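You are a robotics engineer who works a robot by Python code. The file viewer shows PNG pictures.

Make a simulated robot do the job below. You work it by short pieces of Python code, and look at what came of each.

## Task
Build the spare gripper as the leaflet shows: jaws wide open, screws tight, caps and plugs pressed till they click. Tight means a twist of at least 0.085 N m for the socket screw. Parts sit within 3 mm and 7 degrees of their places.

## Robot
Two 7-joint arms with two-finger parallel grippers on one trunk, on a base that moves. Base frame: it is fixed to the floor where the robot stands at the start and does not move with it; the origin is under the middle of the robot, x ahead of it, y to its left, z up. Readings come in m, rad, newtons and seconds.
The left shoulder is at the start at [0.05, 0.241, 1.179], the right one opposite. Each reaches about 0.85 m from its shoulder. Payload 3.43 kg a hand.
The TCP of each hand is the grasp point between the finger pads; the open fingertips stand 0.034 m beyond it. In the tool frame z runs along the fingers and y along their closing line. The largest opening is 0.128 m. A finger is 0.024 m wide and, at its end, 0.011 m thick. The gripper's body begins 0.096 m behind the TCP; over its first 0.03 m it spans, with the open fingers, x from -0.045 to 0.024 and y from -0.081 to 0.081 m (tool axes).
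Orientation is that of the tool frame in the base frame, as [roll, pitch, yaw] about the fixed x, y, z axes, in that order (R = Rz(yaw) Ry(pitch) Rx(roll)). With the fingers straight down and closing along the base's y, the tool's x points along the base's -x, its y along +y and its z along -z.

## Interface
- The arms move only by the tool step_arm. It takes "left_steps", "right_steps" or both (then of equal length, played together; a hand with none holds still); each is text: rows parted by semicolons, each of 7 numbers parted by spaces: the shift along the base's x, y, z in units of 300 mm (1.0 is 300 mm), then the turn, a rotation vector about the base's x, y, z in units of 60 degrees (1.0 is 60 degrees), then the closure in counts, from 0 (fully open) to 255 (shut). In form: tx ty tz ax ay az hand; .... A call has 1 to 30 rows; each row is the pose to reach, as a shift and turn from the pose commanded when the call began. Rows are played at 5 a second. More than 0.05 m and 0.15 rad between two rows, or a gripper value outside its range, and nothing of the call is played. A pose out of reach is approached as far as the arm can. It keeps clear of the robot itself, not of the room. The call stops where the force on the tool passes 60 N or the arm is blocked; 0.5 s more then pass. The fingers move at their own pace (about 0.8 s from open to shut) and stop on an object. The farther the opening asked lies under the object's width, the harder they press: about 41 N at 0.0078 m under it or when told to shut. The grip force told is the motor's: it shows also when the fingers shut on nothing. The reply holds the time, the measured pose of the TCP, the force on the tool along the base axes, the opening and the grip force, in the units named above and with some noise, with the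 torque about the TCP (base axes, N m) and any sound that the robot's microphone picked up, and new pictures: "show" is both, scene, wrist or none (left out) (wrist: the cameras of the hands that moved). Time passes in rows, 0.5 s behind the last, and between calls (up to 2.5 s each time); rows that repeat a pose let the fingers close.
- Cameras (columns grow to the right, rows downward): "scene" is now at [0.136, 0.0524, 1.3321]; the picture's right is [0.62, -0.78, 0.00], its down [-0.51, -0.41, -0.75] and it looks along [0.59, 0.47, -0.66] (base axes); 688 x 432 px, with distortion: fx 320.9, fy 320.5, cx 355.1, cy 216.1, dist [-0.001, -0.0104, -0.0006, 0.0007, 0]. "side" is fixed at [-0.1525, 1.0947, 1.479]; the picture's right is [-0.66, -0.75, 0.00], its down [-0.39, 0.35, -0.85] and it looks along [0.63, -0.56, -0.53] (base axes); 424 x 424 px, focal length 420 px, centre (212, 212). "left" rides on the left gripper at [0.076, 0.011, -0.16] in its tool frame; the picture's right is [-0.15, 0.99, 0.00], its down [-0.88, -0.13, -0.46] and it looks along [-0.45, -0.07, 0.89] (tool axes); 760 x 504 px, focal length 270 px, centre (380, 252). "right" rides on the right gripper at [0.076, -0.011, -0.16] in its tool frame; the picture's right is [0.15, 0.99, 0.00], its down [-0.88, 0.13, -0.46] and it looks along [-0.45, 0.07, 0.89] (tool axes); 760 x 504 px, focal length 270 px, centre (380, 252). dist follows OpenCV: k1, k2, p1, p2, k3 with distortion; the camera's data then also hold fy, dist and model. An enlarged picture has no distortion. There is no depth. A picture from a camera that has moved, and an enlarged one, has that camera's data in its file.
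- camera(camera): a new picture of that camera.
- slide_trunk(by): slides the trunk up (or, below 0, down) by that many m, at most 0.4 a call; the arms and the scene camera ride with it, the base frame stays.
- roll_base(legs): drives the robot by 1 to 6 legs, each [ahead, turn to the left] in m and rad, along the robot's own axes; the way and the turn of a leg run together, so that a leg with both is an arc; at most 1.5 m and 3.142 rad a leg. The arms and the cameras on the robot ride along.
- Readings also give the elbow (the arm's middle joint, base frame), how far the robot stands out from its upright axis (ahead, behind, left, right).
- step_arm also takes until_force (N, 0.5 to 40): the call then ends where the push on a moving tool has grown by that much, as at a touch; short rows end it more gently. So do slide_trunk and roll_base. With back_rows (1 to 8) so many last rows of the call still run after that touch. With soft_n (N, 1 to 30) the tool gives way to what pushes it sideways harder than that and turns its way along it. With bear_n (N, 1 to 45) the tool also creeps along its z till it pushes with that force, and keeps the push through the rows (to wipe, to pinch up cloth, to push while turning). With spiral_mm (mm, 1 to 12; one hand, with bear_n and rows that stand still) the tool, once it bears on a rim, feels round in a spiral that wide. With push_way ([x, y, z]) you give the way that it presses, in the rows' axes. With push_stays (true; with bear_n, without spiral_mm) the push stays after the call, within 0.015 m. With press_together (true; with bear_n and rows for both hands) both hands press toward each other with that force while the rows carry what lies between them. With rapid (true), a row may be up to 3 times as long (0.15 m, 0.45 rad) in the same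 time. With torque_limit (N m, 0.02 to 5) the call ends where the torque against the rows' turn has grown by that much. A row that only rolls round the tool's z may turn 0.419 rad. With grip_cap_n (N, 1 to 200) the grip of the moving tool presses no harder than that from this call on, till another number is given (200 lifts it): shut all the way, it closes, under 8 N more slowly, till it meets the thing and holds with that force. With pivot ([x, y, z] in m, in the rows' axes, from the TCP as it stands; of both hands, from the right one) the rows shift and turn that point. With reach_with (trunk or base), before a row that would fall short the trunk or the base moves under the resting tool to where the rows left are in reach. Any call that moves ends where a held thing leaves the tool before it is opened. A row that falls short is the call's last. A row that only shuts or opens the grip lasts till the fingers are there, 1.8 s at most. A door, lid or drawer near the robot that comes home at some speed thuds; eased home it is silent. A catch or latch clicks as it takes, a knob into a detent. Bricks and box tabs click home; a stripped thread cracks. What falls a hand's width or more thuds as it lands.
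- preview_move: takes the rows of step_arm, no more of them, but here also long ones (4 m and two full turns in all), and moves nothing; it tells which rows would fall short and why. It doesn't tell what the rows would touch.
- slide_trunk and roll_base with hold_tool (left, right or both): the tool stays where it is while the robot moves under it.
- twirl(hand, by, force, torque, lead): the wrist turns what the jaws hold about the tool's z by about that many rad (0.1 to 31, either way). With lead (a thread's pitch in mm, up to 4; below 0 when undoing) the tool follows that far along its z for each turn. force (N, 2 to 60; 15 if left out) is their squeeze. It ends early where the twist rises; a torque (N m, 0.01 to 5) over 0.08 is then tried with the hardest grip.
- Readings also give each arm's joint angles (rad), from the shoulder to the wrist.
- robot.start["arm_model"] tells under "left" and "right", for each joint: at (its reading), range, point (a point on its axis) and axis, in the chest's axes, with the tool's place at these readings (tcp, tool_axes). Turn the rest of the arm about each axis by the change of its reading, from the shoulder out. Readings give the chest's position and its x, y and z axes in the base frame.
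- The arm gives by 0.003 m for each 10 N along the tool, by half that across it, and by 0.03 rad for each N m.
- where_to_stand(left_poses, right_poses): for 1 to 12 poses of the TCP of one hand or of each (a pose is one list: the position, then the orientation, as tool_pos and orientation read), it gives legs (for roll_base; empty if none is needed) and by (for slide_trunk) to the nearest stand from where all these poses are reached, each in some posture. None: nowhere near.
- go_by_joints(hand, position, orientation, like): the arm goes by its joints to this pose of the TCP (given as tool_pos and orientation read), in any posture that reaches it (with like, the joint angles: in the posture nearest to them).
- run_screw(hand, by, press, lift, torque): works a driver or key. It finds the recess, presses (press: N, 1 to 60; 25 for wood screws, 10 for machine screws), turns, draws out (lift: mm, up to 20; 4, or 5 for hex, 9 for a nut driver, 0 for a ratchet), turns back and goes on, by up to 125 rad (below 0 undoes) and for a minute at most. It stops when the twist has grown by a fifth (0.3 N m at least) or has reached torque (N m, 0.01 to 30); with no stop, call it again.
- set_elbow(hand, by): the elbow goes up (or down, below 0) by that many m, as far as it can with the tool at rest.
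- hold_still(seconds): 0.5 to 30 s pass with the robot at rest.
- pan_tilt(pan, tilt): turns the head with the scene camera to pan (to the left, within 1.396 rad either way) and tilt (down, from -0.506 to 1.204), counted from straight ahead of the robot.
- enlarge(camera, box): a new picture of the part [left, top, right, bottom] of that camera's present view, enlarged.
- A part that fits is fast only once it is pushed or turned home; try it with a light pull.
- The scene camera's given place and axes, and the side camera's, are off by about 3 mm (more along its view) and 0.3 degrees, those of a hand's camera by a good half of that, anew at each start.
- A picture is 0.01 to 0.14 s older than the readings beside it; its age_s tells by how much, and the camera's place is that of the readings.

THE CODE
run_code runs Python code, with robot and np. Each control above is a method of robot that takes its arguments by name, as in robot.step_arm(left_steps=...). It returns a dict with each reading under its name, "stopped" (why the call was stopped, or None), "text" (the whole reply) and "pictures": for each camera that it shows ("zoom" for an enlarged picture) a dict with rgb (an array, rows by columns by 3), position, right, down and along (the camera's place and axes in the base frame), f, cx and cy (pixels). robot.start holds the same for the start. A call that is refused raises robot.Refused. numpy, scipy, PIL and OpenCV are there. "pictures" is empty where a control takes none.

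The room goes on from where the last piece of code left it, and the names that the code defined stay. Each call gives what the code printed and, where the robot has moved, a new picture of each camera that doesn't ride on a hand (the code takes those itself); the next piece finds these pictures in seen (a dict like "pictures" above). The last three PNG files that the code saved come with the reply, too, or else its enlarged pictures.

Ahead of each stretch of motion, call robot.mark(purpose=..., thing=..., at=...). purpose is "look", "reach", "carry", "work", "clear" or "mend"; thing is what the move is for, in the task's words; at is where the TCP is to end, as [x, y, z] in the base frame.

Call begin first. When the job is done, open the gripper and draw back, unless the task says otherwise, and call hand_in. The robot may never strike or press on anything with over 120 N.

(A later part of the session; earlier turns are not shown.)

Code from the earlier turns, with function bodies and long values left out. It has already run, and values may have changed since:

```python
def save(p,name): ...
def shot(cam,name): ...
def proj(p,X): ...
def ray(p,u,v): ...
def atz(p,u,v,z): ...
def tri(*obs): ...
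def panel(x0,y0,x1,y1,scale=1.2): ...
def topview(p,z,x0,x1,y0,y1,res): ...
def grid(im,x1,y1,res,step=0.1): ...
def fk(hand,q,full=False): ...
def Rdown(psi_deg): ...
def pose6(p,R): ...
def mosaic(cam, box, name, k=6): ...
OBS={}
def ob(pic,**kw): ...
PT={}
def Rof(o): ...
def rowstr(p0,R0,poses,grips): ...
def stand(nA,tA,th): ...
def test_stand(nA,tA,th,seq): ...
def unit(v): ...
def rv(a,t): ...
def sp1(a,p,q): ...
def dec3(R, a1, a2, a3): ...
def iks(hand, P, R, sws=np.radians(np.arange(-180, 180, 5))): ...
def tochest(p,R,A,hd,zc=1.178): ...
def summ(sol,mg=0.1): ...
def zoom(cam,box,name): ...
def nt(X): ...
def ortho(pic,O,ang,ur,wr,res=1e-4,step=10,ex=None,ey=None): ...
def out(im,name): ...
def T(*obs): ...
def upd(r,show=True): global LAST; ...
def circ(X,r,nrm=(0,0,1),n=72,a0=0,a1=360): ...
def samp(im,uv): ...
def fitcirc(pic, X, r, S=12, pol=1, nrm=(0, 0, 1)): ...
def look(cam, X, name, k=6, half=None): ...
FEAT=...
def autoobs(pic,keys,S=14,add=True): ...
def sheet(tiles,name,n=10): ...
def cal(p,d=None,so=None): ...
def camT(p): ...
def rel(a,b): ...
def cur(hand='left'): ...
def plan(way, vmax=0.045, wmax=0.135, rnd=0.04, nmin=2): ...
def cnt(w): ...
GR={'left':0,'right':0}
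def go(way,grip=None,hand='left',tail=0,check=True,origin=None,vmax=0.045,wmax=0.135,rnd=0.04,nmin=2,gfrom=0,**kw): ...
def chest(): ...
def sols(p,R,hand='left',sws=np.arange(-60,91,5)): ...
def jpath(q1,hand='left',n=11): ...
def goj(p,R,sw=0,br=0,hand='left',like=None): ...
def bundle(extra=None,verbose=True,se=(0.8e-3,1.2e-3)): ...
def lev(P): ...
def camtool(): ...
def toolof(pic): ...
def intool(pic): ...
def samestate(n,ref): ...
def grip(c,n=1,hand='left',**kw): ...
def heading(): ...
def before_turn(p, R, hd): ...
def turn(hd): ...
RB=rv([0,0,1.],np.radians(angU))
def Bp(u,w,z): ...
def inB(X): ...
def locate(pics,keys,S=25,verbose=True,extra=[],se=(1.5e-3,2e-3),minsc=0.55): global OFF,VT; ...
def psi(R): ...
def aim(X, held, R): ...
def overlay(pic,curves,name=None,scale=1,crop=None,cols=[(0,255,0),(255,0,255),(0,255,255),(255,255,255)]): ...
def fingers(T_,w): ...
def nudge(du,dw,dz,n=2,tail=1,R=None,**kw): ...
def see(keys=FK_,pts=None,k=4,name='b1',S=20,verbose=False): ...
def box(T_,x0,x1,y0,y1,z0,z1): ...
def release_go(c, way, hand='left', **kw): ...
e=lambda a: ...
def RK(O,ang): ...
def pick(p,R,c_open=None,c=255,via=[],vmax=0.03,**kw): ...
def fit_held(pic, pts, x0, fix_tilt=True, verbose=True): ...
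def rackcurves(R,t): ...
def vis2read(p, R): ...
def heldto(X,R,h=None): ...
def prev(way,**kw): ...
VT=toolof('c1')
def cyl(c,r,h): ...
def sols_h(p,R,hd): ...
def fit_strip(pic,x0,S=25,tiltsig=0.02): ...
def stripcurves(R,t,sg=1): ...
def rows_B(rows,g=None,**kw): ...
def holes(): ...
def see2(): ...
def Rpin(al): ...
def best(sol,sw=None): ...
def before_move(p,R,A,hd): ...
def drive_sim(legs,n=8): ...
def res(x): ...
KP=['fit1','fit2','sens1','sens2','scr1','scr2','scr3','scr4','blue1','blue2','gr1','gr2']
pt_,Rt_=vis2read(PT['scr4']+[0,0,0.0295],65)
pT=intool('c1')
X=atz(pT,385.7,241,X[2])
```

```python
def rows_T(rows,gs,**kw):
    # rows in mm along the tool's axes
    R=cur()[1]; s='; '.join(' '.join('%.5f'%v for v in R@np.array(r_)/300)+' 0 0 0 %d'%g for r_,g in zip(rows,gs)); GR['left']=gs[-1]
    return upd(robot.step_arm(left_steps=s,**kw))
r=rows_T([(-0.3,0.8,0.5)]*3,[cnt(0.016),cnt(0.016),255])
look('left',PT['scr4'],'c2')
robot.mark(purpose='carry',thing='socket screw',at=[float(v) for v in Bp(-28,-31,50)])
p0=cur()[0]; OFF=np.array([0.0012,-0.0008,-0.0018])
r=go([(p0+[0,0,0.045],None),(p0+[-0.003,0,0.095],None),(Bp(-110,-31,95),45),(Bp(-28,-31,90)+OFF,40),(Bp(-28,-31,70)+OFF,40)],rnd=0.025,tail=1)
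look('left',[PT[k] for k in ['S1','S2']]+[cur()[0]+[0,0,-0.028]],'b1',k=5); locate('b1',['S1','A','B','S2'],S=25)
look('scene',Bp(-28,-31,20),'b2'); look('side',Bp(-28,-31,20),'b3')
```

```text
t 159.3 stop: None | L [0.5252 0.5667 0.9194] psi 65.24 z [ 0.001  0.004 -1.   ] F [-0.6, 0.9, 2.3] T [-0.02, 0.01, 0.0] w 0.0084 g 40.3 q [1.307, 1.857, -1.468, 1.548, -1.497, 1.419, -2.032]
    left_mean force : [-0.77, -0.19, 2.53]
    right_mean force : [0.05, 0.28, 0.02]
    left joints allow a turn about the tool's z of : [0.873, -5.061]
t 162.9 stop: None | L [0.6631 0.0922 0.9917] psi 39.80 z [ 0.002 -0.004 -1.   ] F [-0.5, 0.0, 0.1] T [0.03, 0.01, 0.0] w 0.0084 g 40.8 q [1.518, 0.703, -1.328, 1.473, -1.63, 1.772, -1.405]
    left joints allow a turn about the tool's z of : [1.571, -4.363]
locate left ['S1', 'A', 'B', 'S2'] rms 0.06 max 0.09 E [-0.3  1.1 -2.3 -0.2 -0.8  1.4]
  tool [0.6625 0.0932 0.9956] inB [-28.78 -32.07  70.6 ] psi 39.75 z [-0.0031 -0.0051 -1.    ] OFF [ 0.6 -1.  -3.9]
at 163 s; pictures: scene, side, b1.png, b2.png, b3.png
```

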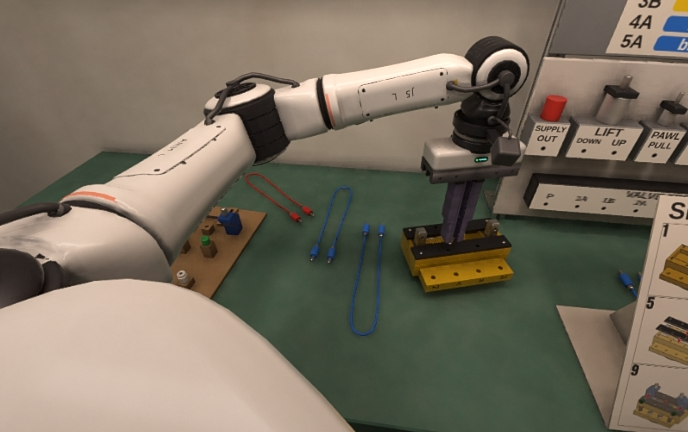

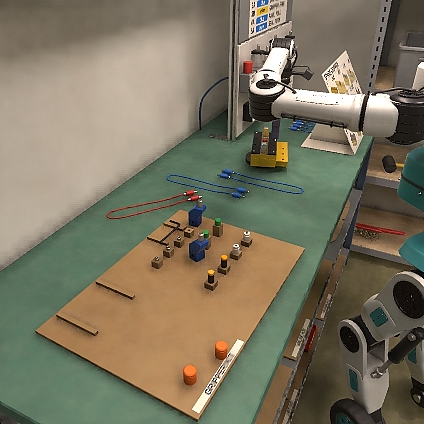

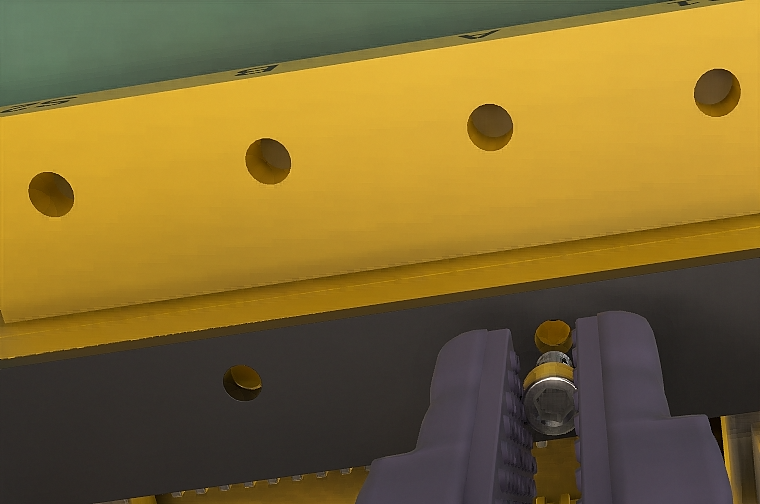

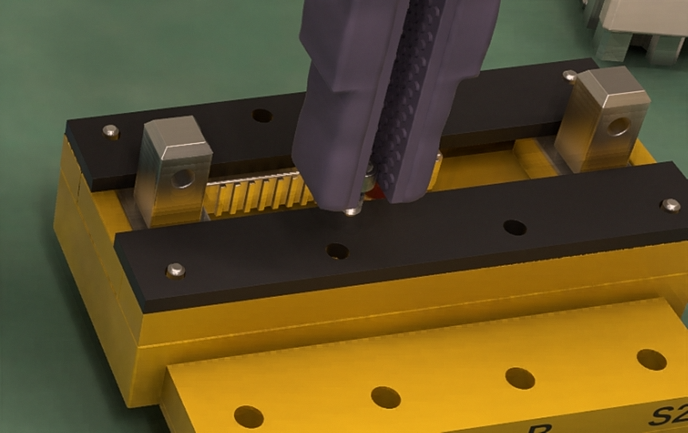

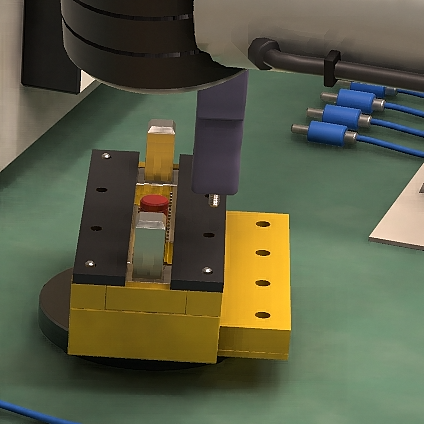

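```python
PT['kFL']=Bp(-28.3,-31,6.1); PT['kFR']=Bp(27.7,-31,6.1); PT['kBL']=Bp(-28.3,31,6.1); PT['kBR']=Bp(27.7,31,6.1)
for k in ['kFL','kFR','kBL','kBR']: FEAT[k]=(0.0034,0)
PORT=['S1','A','B','S2']
locate('b2',PORT,S=15); locate('b3',PORT,S=8)
print(inB(T(('b2',351,210),('b3',215.3,204))[0]))
def w2(c): return [VT[0]+x@VT[1].T for x in c]
def screwcurves(x,y,z,L=12,ax=(0,0,1)):
    ax=unit(ax); c=np.array([x,y,z])/1000
    return [circ(c,0.005,ax,a1=359.9),circ(c+0.006*ax,0.005,ax,a1=359.9),circ(c+(6+L)/1000*ax,0.003,ax,a1=359.9)]
cv=w2(screwcurves(-0.8,0,30))+[circ(PT['kFL'],0.0034,a1=359.9)]
X=VT[0]+VT[1]@[0,0,0.045]
out(np.hstack([overlay('b1',cv,scale=4,crop=(X,50,70)),overlay('b2',cv,scale=4,crop=(X,50,70)),overlay('b3',cv,scale=8,crop=(X,30,35))]),'o1')
```

```text
locate scene ['A', 'B', 'S2'] rms 0.03 max 0.06 E [-0.5 -0.2  0.3  0.2 -0.6  0.1]
locate side ['S1', 'A', 'B', 'S2'] rms 0.11 max 0.17 E [-0.1 -0.2  0.1 -0.3  0.1  0.3]
[-28.7201 -33.2068  24.5225]
at 163 s; pictures: o1.png
```

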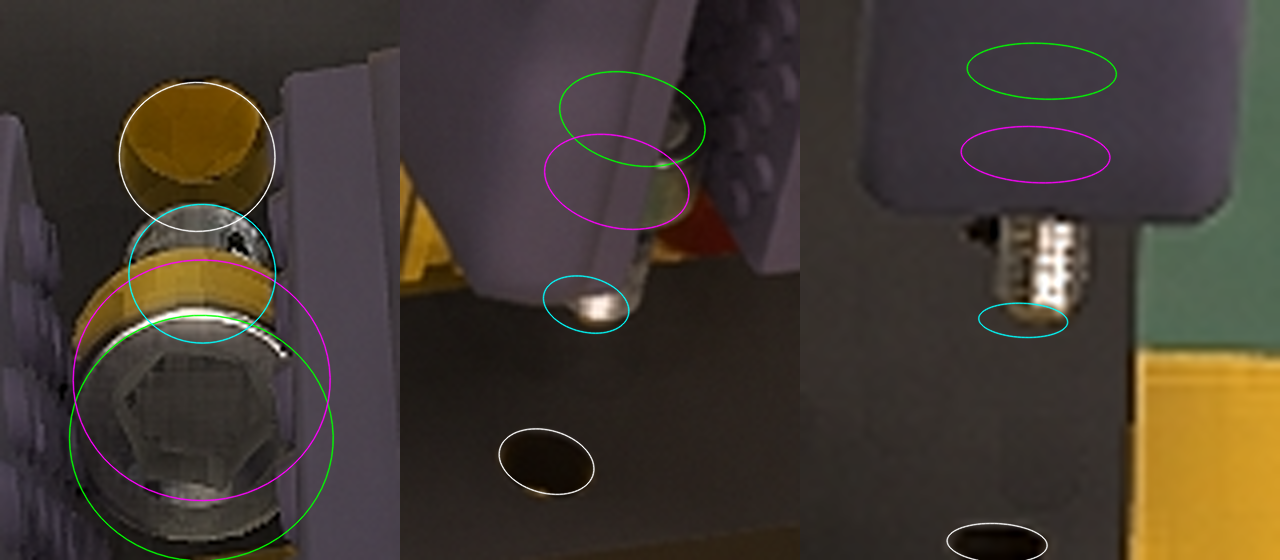

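```python
held=np.array([0.0002,0,0.0465])
def see3(keys=PORT,pts=None):
    look('left',pts or [PT[k] for k in ['S1','S2']]+[cur()[0]+[0,0,-0.028]],'b1',k=4); locate('b1',keys,S=20,verbose=False)
    print('held at',inB(VT[0]+VT[1]@held).round(2),'psi %.2f'%psi(VT[1]),'z',(RB.T@VT[1][:,2]).round(4),'read',inB(cur()[0]).round(1))
r=go([heldto(Bp(-28.15,-31,8.5),40)],vmax=0.015,tail=1); see3()
```

```text
t 163.9 stop: None | L [0.6655 0.0926 0.9763] psi 39.85 z [ 0.007 -0.002 -1.   ] F [-0.7, 0.7, 0.2] T [0.0, 0.02, 0.02] w 0.0084 g 40.4 q [1.491, 0.707, -1.34, 1.478, -1.655, 1.74, -1.403]
    left joints allow a turn about the tool's z of : [1.571, -4.363]
held at [-27.54 -31.05   7.26] psi 39.75 z [ 0.0042  0.0033 -1.    ] read [-26.4 -30.1  51.3]
at 164 s; pictures: scene, side, b1.png
```

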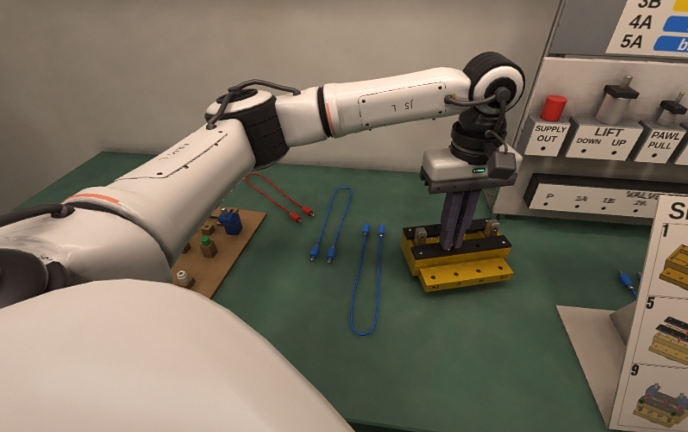

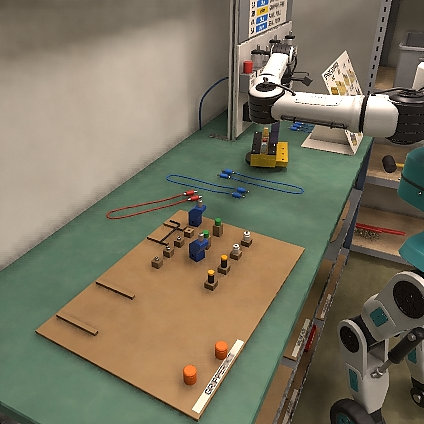

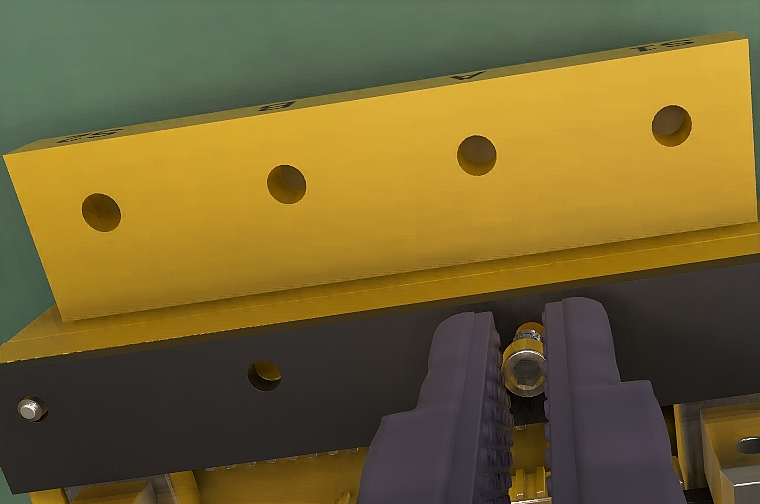

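```python
r=rows_B([(-0.45,0,-z) for z in (0.5,2.5,5,7.5,10,12)],until_force=4); see3()
look('scene',Bp(-28,-31,10),'b2')
```

```text
t 165.8 stop: stopped in row 6 (left hand): the force on the tool changed by as much as was asked; the commanded pose now lies on the row's line, as far along as the tool got | L [0.6638 0.093  0.9692] psi 40.02 z [ 0.008  0.    -1.   ] F [-0.1, -0.1, 0.2] T [-0.01, -0.03, 0.04] w 0.0084 g 40.9 q [1.478, 0.71, -1.344, 1.485, -1.663, 1.726, -1.403]
    left joints allow a turn about the tool's z of : [1.571, -4.363]
    stopped in row 6 (left hand) : the force on the tool changed by as much as was asked; the commanded pose now lies on the row's line, as far along as the tool got
held at [-28.09 -31.11  -0.23] psi 39.75 z [ 0.0057  0.0035 -1.    ] read [-27.8 -31.2  44.2]
at 166 s; pictures: scene, side, b1.png, b2.png
```

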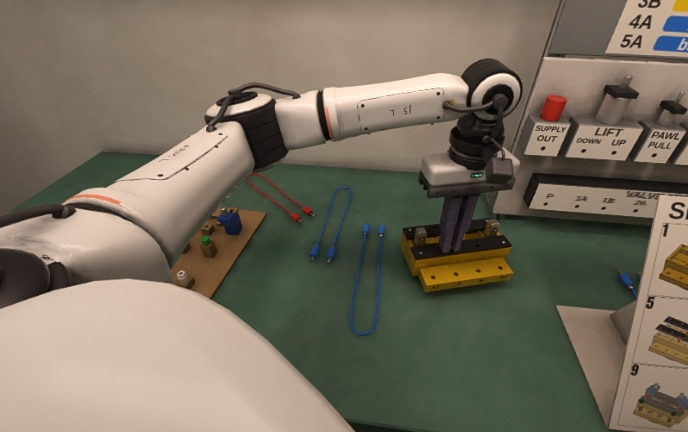

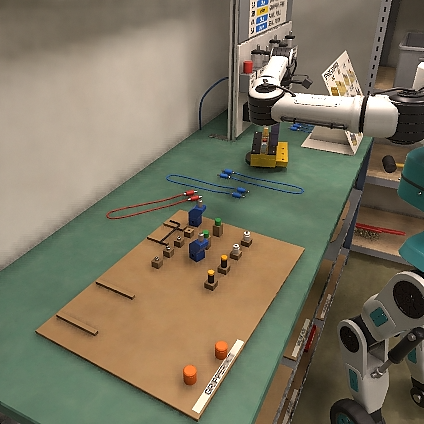

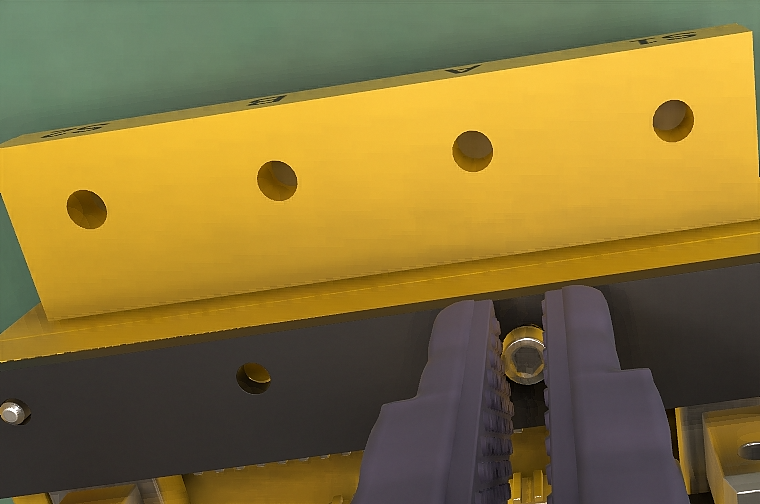

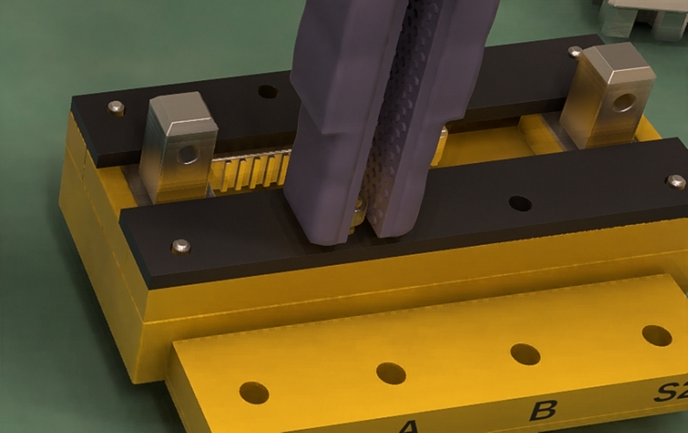

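```python
robot.mark(purpose='work',thing='socket screw',at=[float(v) for v in Bp(-28,-31,42)])
look('scene',Bp(-28,-31,10),'h0'); look('side',Bp(-28,-31,10),'s0')
r=upd(robot.twirl(hand='left',by=6.28,force=15,lead=1.0)); print(r['text'])
p=shot('left','b0'); look('left',cur()[0]+[0,0,-0.03],'c1'); look('scene',Bp(-28,-31,10),'b2')
```

```text
t 189.5 stop: None | L [0.6648 0.0915 0.9685] psi 39.96 z [ 0.017 -0.001 -1.   ] F [-0.3, 0.2, -0.2] T [-0.02, -0.01, 0.02] w 0.0159 g 0.1 q [1.443, 0.707, -1.297, 1.494, -1.696, 1.747, -1.4]
    left_mean force : [-0.35, 0.47, 0.06]
    right_mean force : [0.1, 0.02, 0.15]
    fingers rolled : 6.283
    strokes : 3
t: 189.5
left_tool_pos: [0.6648, 0.0915, 0.9685]
left_orientation: [-3.13, 0.013, -2.444]
left_force: [-0.3, 0.2, -0.2]
left_mean force: [-0.35, 0.47, 0.06]
left_torque: [-0.02, -0.01, 0.02]
left_width: 0.0159
left_grip_force: 0.1
left_joint angles: [1.443, 0.707, -1.297, 1.494, -1.696, 1.747, -1.4]
left_elbow: [0.4942, 0.336, 1.1527]
right_tool_pos: [0.2508, -0.3382, 1.0878]
right_orientation: [-3.14, 0.0, 2.859]
right_force: [0.1, 0.4, 0.1]
right_mean force: [0.1, 0.02, 0.15]
right_torque: [0.01, -0.01, 0.04]
right_width: 0.128
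right_grip_force: 0.0
right_joint angles: [1.904, 1.354, -1.255, 2.421, -1.016, 1.92, -1.963]
right_elbow: [0.0625, -0.5438, 1.2117]
trunk travel left (down, up): [-0.349, 0.052]
robot x, y, heading: [0.0915, 0.0111, -0.281]
stands out: [0.593, 0.28, 0.497, 0.603]
chest position: [0.0905, 0.0086, 1.1777]
chest axes: [[0.9604, -0.2787, 0.0], [0.2787, 0.9604, 0.0], [0.0, 0.0, 1.0]]
head pan, tilt: [0.801, 0.681]
fingers rolled: 6.283
strokes: 3
at 190 s; pictures: scene, side, b0.png, c1.png, b2.png
```

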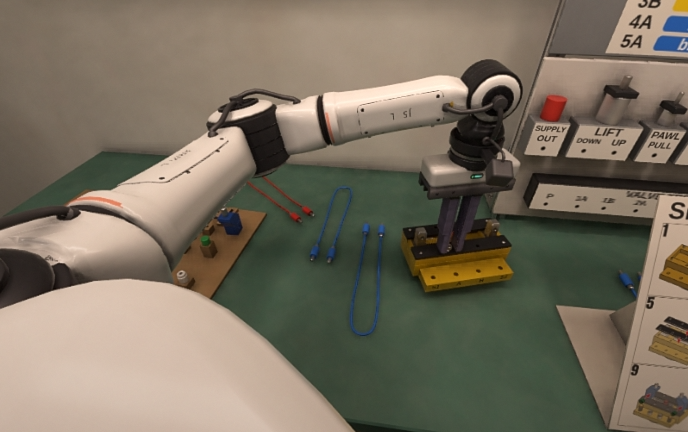

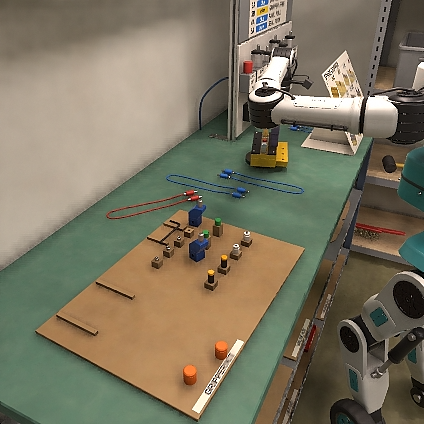

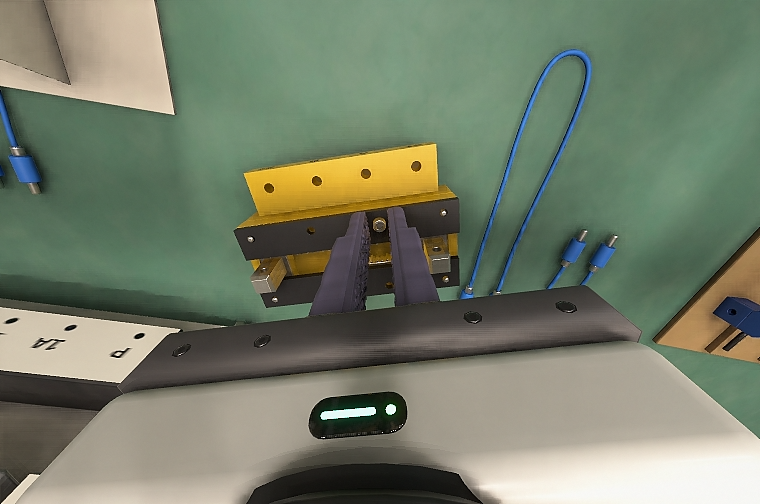

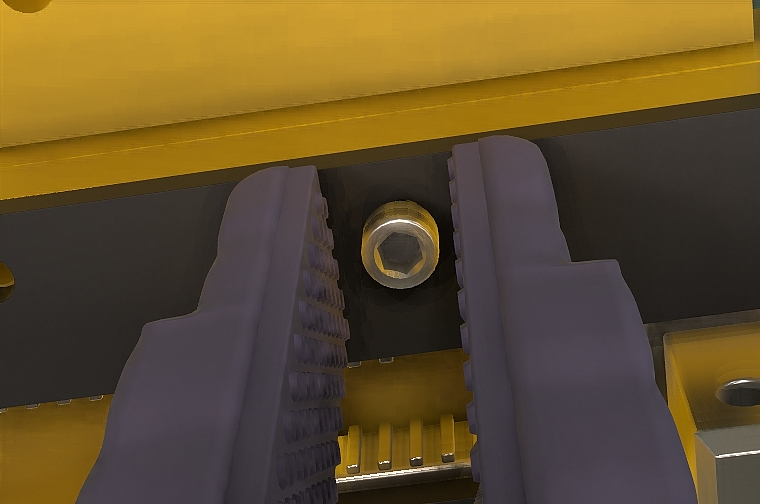

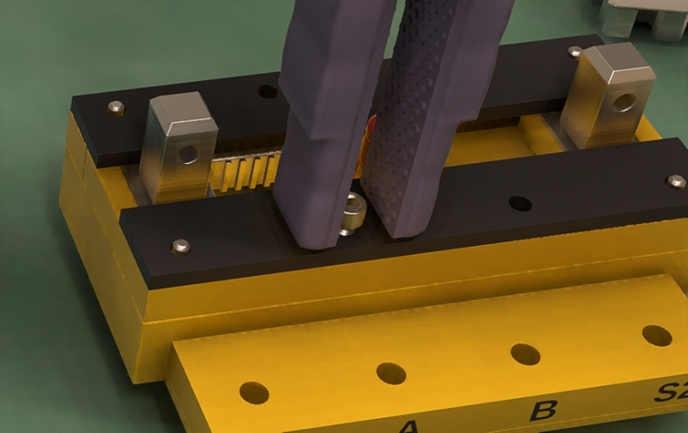

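```python
see3(); samestate('c1','b1'); locate('b2',PORT,S=15)
def headcurves(u,w,z): return [circ(Bp(u,w,z),0.0045,a1=359.9),circ(Bp(u,w,z),0.0031,a1=359.9),circ(Bp(u,w,z-6),0.005,a1=359.9),circ(Bp(u,w,6.1),0.0034,a1=359.9)]
def showhead(u,w,z,name='o1',pics=('c1','b2')):
    X=Bp(u,w,z-3); out(np.hstack([overlay(pics[0],headcurves(u,w,z),scale=5,crop=(X,60,60)),overlay(pics[1],headcurves(u,w,z),scale=10,crop=(X,30,30))]),name)
showhead(-28,-31,15.3)
print(inB(VT[0]))
```

```text
held at [-27.58 -31.15  -1.01] psi 39.83 z [ 0.0103  0.0087 -0.9999] read [-26.  -31.4  43.5]
locate scene ['S1', 'A', 'B', 'S2'] rms 0.03 max 0.06 E [-0.4 -0.1  0.4  0.2 -0.6  0.2]
[-28.062  -31.3489  45.4841]
at 190 s; pictures: b1.png, o1.png
```

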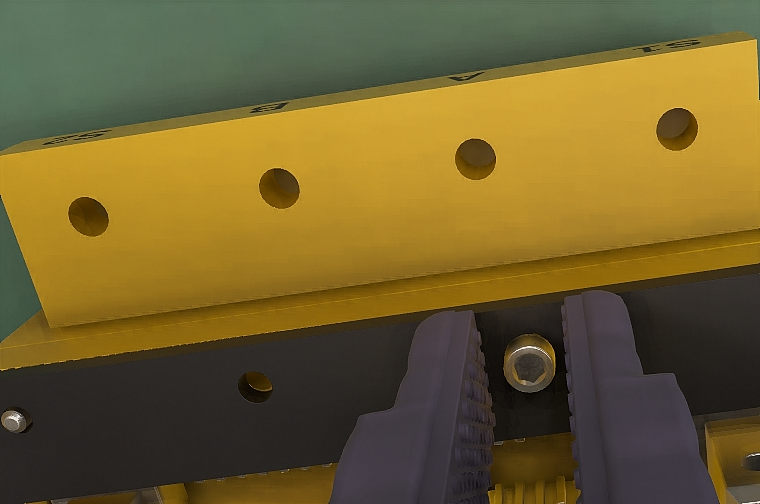

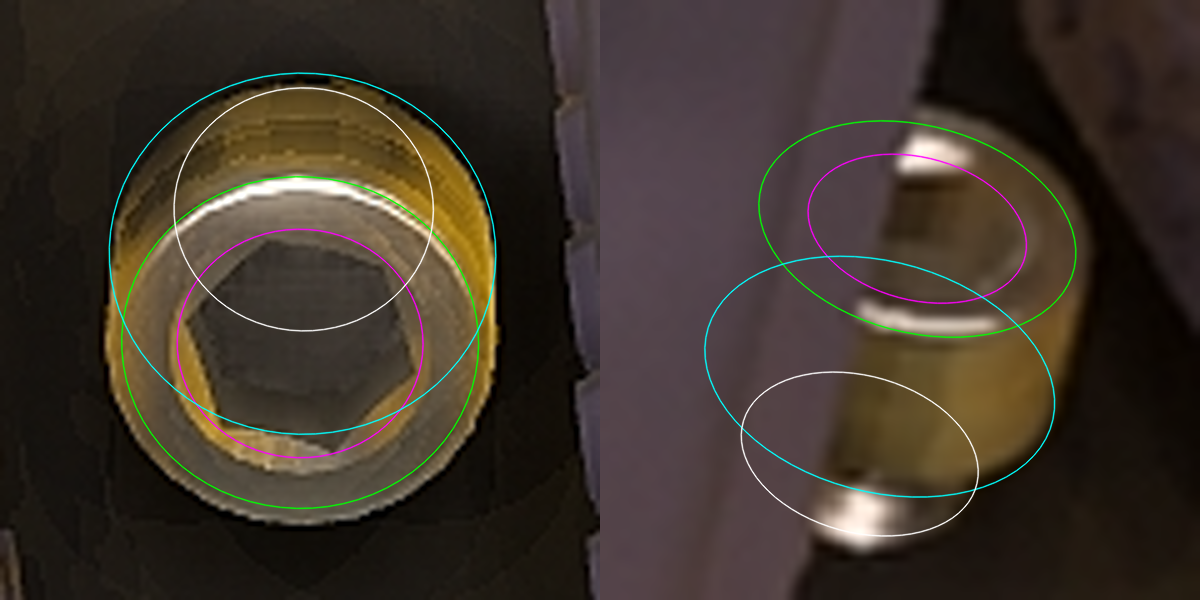

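```python
locate('h0',PORT,S=15); look('side',Bp(-28,-31,10),'b3'); locate('b3',PORT,S=8); locate('s0',PORT,S=8)
X=Bp(-28,-31,11)
g=lambda im:(255*(im/255.)**0.6).astype(np.uint8)
out(np.vstack([np.hstack([g(overlay(n,headcurves(-28,-31,15.9),scale=10,crop=(X,30,30))) for n in ['h0','b2']]),np.hstack([g(overlay(n,headcurves(-28,-31,15.9),scale=10,crop=(X,30,22))) for n in ['s0','b3']])]),'o1')
```

```text
locate scene ['S1', 'A', 'B', 'S2'] rms 0.05 max 0.08 E [-0.4 -0.2  0.4  0.2 -0.6  0.2]
locate side ['S1', 'A', 'B', 'S2'] rms 0.10 max 0.18 E [ 0.  -0.3  0.1 -0.4 -0.   0.1]
locate side ['S1', 'A', 'B', 'S2'] rms 0.10 max 0.17 E [ 0.  -0.3  0.1 -0.4 -0.   0. ]
at 190 s; pictures: b3.png, o1.png
```

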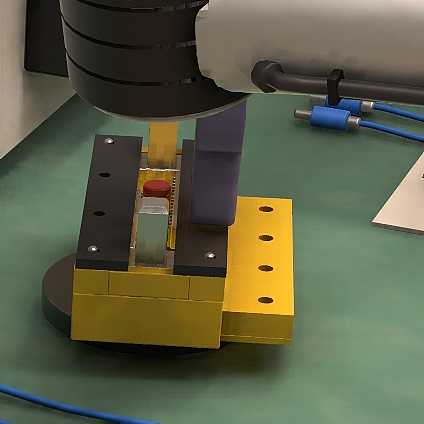

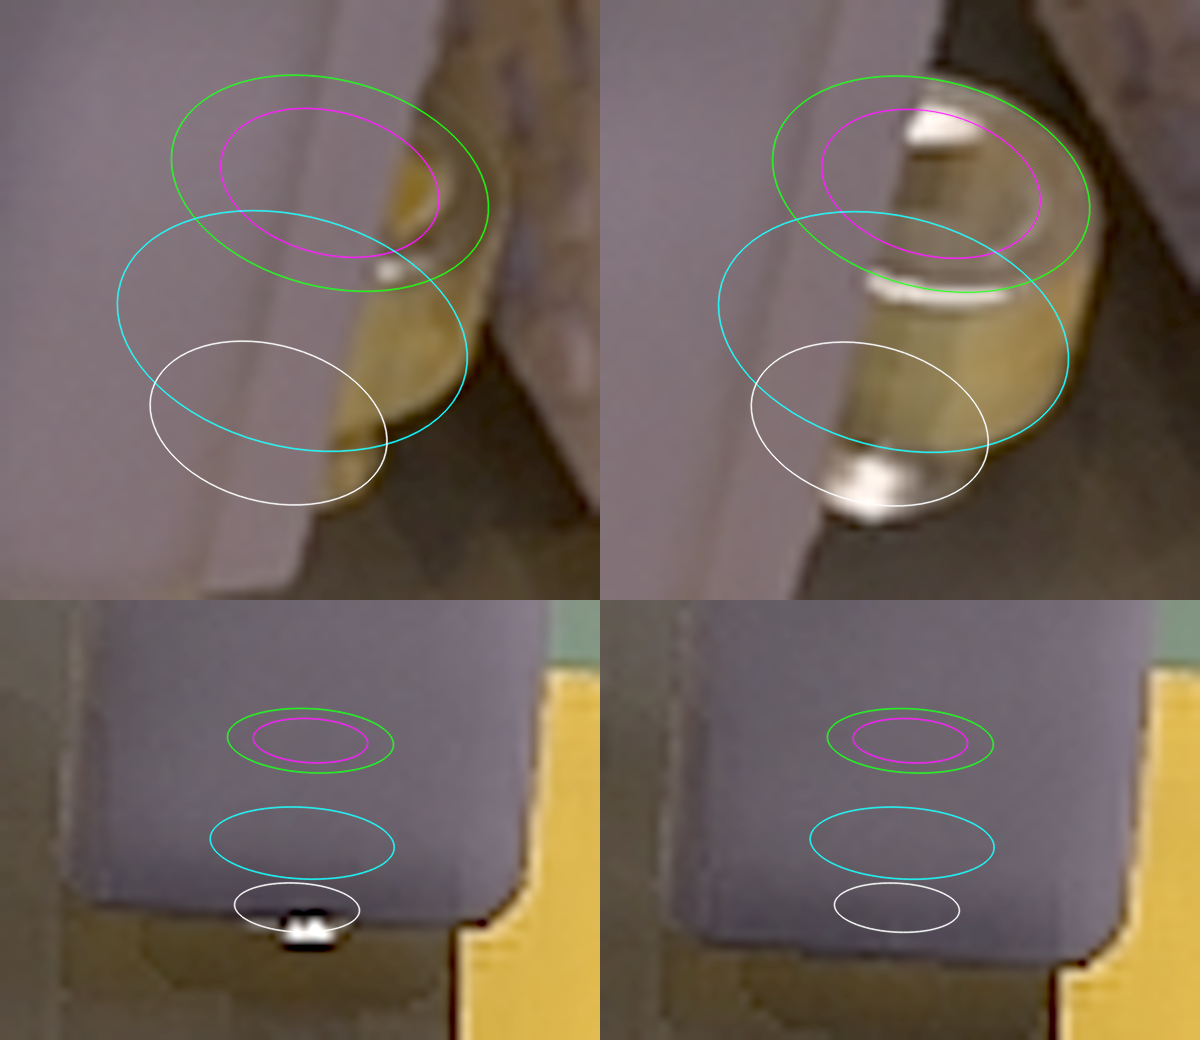

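```python
r=upd(robot.twirl(hand='left',by=29,force=15,lead=0.7,torque=0.15))
see3(); look('left',cur()[0]+[0,0,-0.03],'c1'); look('scene',Bp(-28,-31,10),'b2'); samestate('c1','b1'); locate('b2',PORT,S=15); showhead(-28,-31,12.1)
```

```text
t 253.8 stop: None | L [0.6625 0.0924 0.9656] psi -31.26 z [ 0.016 -0.006 -1.   ] F [-0.3, 0.3, -0.1] T [0.02, 0.03, -0.02] w 0.0165 g 0.1 q [1.44, 0.712, -1.299, 1.499, -1.696, 1.738, -2.642]
    left_mean force : [0.26, -0.05, 0.18]
    right_mean force : [0.2, 0.06, -0.01]
    fingers rolled : 20.071
    strokes : 7
held at [-28.51 -31.01  -3.67] psi -31.35 z [ 0.0093  0.0073 -0.9999] read [-28.1 -32.6  40.6]
locate scene ['S1', 'A', 'B', 'S2'] rms 0.03 max 0.06 E [-0.4 -0.1  0.4  0.2 -0.6  0.3]
at 254 s; pictures: scene, side, c1.png, b2.png, o1.png
```

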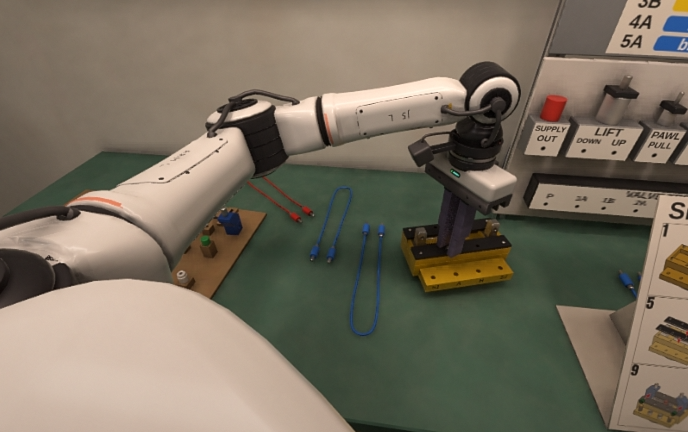

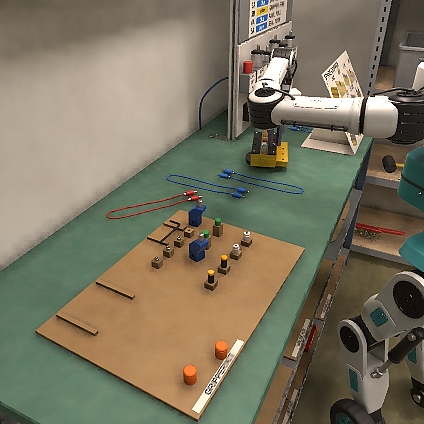

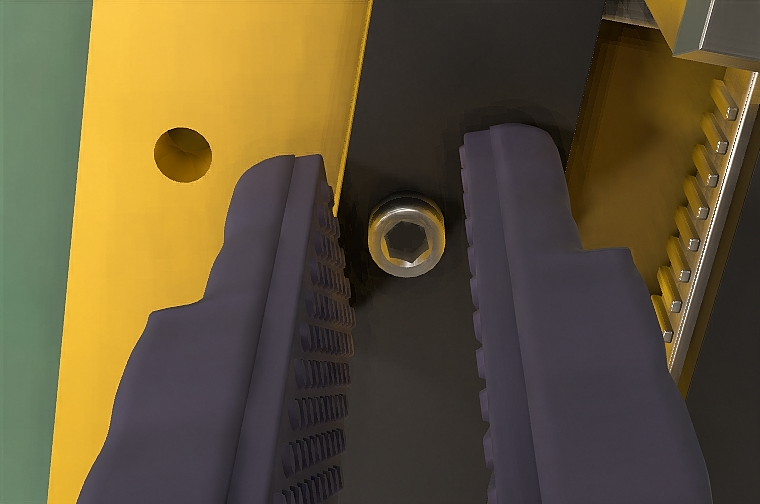

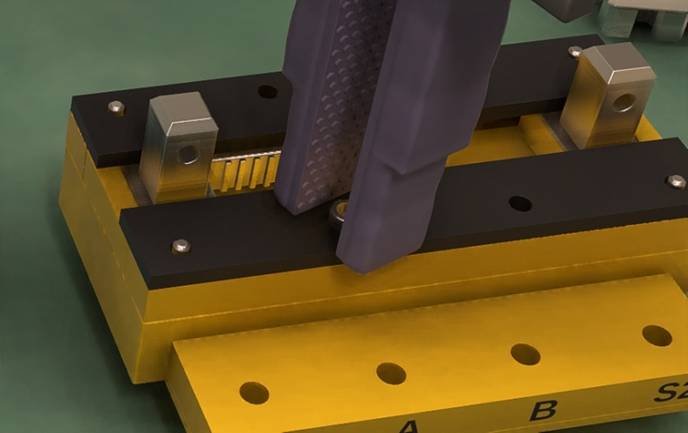

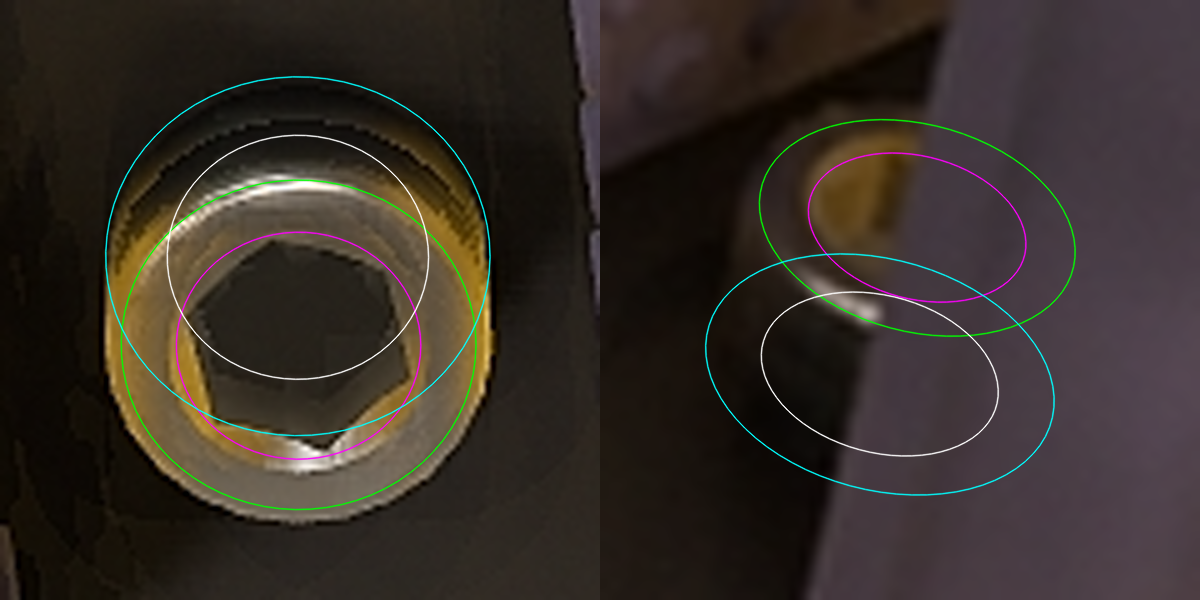

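```python
print(r['text'][-400:]); print(r.keys())
locate('h0',PORT,S=15,verbose=False)
for k in ['kFR','kBL']:
    uv=fitcirc('b2',PT[k],0.0034,6,1); print(k,uv[:4])
    d=ray(cal('b2'),*uv[0]); 
    look('side',PT[k],'b3'); locate('b3',PORT,S=8,verbose=False); uv2=fitcirc('b3',PT[k],0.0034,4,1); X,er=T(('b2',*uv[0]),('b3',*uv2[0])); print(inB(X),er)
```

```text
4, 1.354, -1.255, 2.421, -1.016, 1.92, -1.963]
right_elbow: [0.0625, -0.5438, 1.2117]
trunk travel left (down, up): [-0.349, 0.052]
robot x, y, heading: [0.0915, 0.0111, -0.281]
stands out: [0.573, 0.28, 0.499, 0.603]
chest position: [0.0905, 0.0086, 1.1777]
chest axes: [[0.9604, -0.2787, 0.0], [0.2787, 0.9604, 0.0], [0.0, 0.0, 1.0]]
head pan, tilt: [0.801, 0.681]
fingers rolled: 20.071
strokes: 7
dict_keys(['stopped', 'text', 't', 'left_tool_pos', 'left_orientation', 'left_force', 'left_mean force', 'left_torque', 'left_width', 'left_grip_force', 'left_joint angles', 'left_elbow', 'right_tool_pos', 'right_orientation', 'right_force', 'right_mean force', 'right_torque', 'right_width', 'right_grip_force', 'right_joint angles', 'right_elbow', 'trunk travel left (down, up)', 'robot x, y, heading', 'stands out', 'chest position', 'chest axes', 'head pan, tilt', 'fingers rolled', 'strokes', 'pictures'])
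kFR (array([520.4847, 203.8416]), array([-0.1486,  0.502 ]), np.float64(0.8099948167800903), np.float64(0.003283626415427235))
[ 27.7086 -30.9785   6.0108] [0.1, 0.1]
kBL (array([267.7467,  91.9673]), array([1.712 , 1.2792]), np.float64(0.7262365818023682), np.float64(0.003250909231223789))
[-27.8649  30.5442   6.0103] [0.1, 0.1]
at 254 s; pictures: b3.png
```

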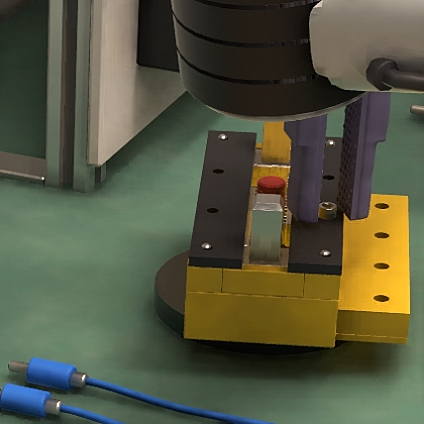

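```python
print(r['text'][:500])
X=Bp(-28,-31,9)
def hc(u,w,z): return [circ(Bp(u,w,z),0.0044,a1=359.9),circ(Bp(u,w,z),0.0033,a1=359.9),circ(Bp(u,w,z-6),0.005,a1=359.9)]
out(np.hstack([g(overlay('b3',hc(-28,-31,12.0),scale=14,crop=(X,18,18))),g(overlay('c1',hc(-28,-31,12.0),scale=4,crop=(X,63,63)))]),'o1')
```

```text
t: 253.8
left_tool_pos: [0.6625, 0.0924, 0.9656]
left_orientation: [3.138, 0.017, 2.596]
left_force: [-0.3, 0.3, -0.1]
left_mean force: [0.26, -0.05, 0.18]
left_torque: [0.02, 0.03, -0.02]
left_width: 0.0165
left_grip_force: 0.1
left_joint angles: [1.44, 0.712, -1.299, 1.499, -1.696, 1.738, -2.642]
left_elbow: [0.4966, 0.3379, 1.1514]
right_tool_pos: [0.2508, -0.3382, 1.0878]
right_orientation: [-3.14, 0.0, 2.859]
right_force: [-1.0, 0.6, 0.1]
right_mean force: [0.2, 0.06, -0.01]
right_torque: [
at 254 s; pictures: o1.png
```

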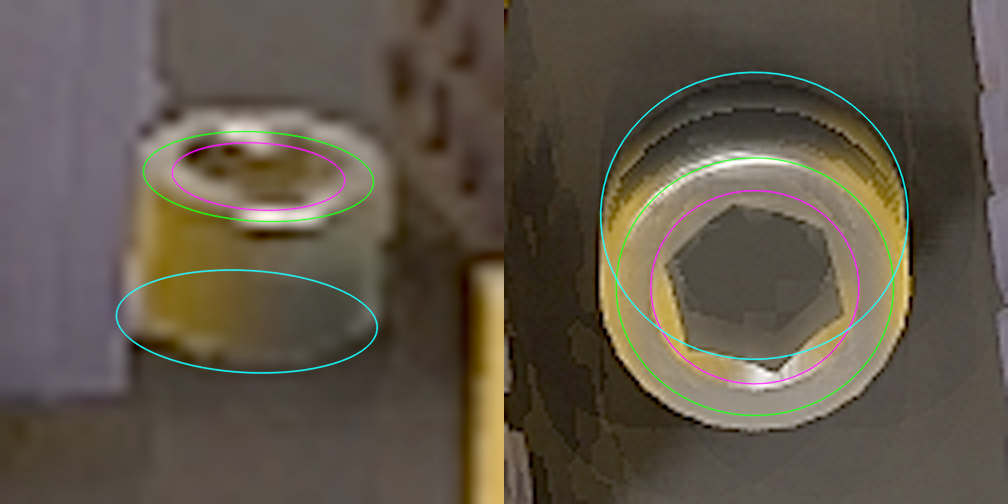

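```python
r=rows_B([(0.2,0,0.6),(0.4,0,1.1)],g=cnt(0.0165))
r=upd(robot.twirl(hand='left',by=8,force=15,lead=0.3,torque=0.15)); print(r['text'][-300:])
see3(); look('left',cur()[0]+[0,0,-0.03],'c1'); look('scene',Bp(-28,-31,10),'b2'); samestate('c1','b1'); locate('b2',PORT,S=15); showhead(-28,-31,12.0)
```

```text
t 254.5 stop: None | L [0.6654 0.0918 0.9688] psi -31.26 z [ 0.015 -0.005 -1.   ] F [0.7, 0.3, 0.6] T [0.01, 0.02, 0.01] w 0.0165 g 0.1 q [1.442, 0.709, -1.299, 1.496, -1.695, 1.74, -2.642]
    left joints allow a turn about the tool's z of : [0.349, -5.585]
t 289.5 stop: None | L [0.665  0.0938 0.9663] psi 50.11 z [ 0.013 -0.001 -1.   ] F [0.0, 0.2, -0.2] T [0.0, -0.04, 0.0] w 0.0154 g 0.2 q [1.407, 0.7, -1.244, 1.492, -1.726, 1.772, -1.232]
    left_mean force : [0.08, 0.07, 0.17]
    right_mean force : [0.02, 0.06, 0.07]
    fingers rolled : 7.994
    strokes : 4
left (down, up): [-0.349, 0.052]
robot x, y, heading: [0.0915, 0.0111, -0.281]
stands out: [0.595, 0.28, 0.497, 0.603]
chest position: [0.0905, 0.0086, 1.1777]
chest axes: [[0.9604, -0.2787, 0.0], [0.2787, 0.9604, 0.0], [0.0, 0.0, 1.0]]
head pan, tilt: [0.801, 0.681]
fingers rolled: 7.994
strokes: 4
held at [-28.02 -30.97  -2.58] psi 49.73 z [ 0.0106  0.0053 -0.9999] read [-27.6 -29.8  41.3]
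locate scene ['S1', 'A', 'B', 'S2'] rms 0.04 max 0.05 E [-0.4 -0.1  0.4  0.2 -0.6  0.3]
at 290 s; pictures: scene, side, c1.png, b2.png, o1.png
```

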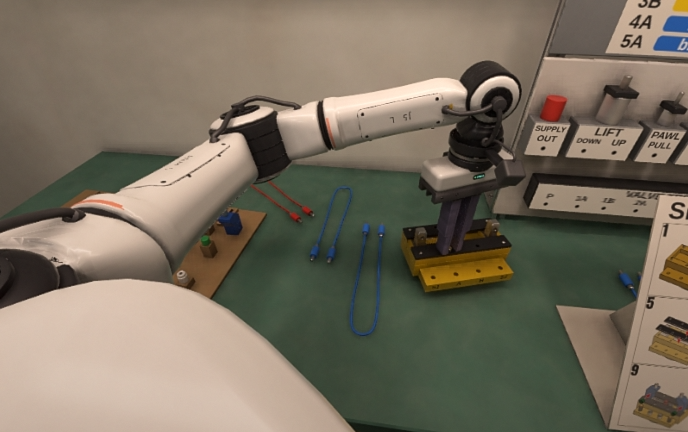

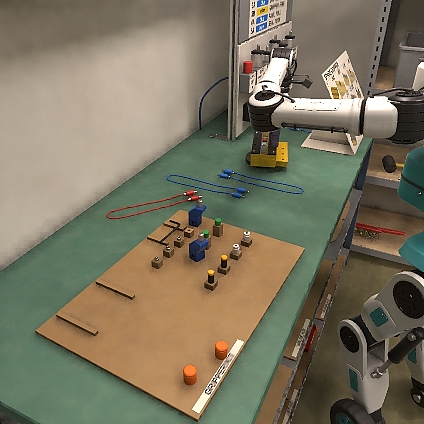

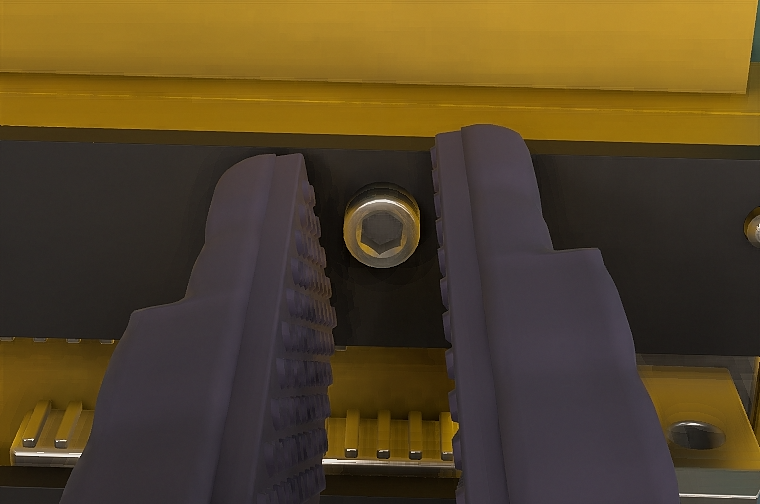

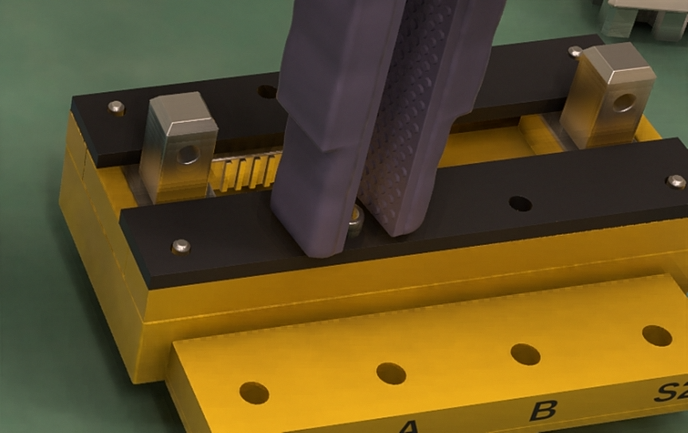

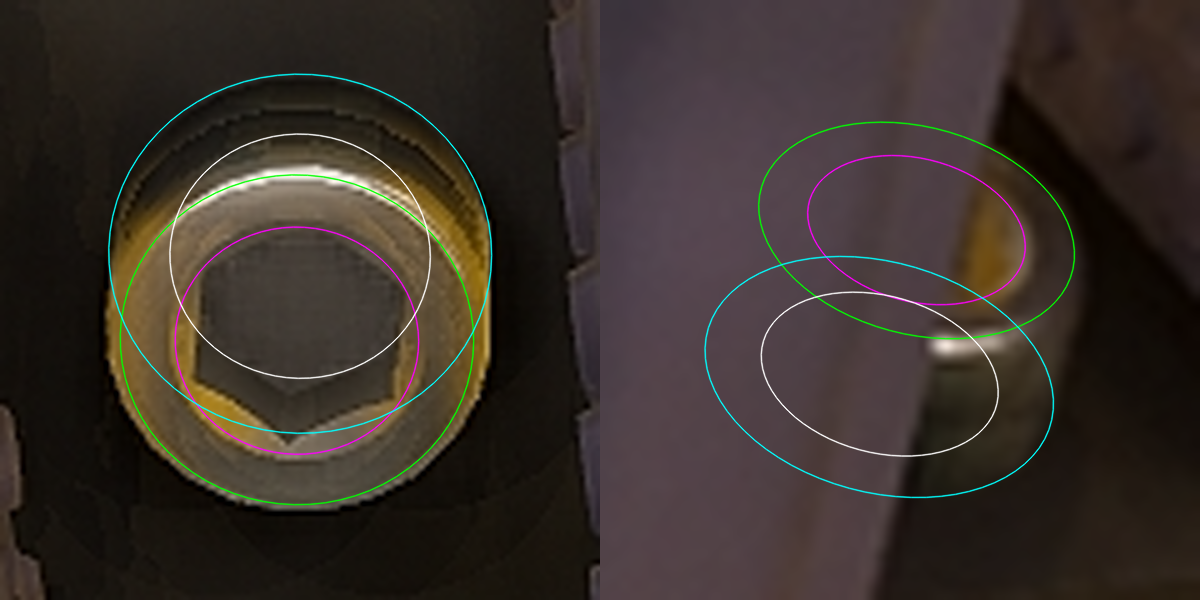

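```python
def roll_rows(angs,g=255,**kw):
    z=cur()[1][:,2]; s='; '.join('0 0 0 '+' '.join('%.5f'%v for v in z*a/np.radians(60))+' %d'%g for a in angs); GR['left']=g
    return upd(robot.step_arm(left_steps=s,**kw))
def hexangle(pic,X):
    # turn of the hex socket in world degrees (mod 60)
    p=cal(pic); a=np.radians(np.arange(0,360,2)); im=p['rgb'].astype(np.float32).mean(2); best=None
    out_=[]
    for ph in np.arange(0,60,1.):
        sc=0
        for k in range(6):
            n=e(ph+60*k); t=e(ph+60*k+90); s=np.linspace(-0.0011,0.0011,7)[:,None]
            sc+=abs((samp(im,proj(p,X+n*0.00275+s*t))-samp(im,proj(p,X+n*0.00235+s*t))).mean())
        out_.append(sc)
    return int(np.argmax(out_))
print('hex',hexangle('c1',Bp(-28,-31,11.6)))
r=rows_B([(0,0,-0.8)]*2,g=cnt(0.0154))
r=grip(255,grip_cap_n=200)
r=roll_rows(np.arange(1,13)*0.06,torque_limit=0.15)
```

```text
hex 3
t 290.1 stop: None | L [0.6637 0.0929 0.965 ] psi 50.11 z [ 0.013 -0.001 -1.   ] F [-1.1, 0.4, -0.5] T [-0.01, 0.02, -0.01] w 0.0154 g 0.1 q [1.405, 0.7, -1.246, 1.492, -1.728, 1.768, -1.232]
    left joints allow a turn about the tool's z of : [1.745, -4.189]
t 290.8 stop: None | L [0.6637 0.0929 0.9649] psi 49.88 z [ 0.01  -0.001 -1.   ] F [-1.1, 0.4, 0.0] T [-0.02, -0.01, 0.0] w 0.0088 g 40.8 q [1.405, 0.7, -1.246, 1.492, -1.728, 1.77, -1.234]
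    left_mean force : [-0.25, -0.34, -0.21]
    right_mean force : [-0.21, -0.02, 0.04]
    left joints allow a turn about the tool's z of : [1.745, -4.189]
t 295.1 stop: stopped in row 11 (left hand): the torque grew by the amount asked; the commanded pose is now the measured one | L [0.6657 0.0935 0.9651] psi 16.13 z [ 0.011 -0.003 -1.   ] F [0.8, 0.5, -0.6] T [-0.02, 0.04, 0.0] w 0.0089 g 41.4 q [1.419, 0.703, -1.267, 1.489, -1.712, 1.756, -1.826]
    left joints allow a turn about the tool's z of : [1.047, -4.887]
    stopped in row 11 (left hand) : the torque grew by the amount asked; the commanded pose is now the measured one
at 295 s; pictures: scene, side
```

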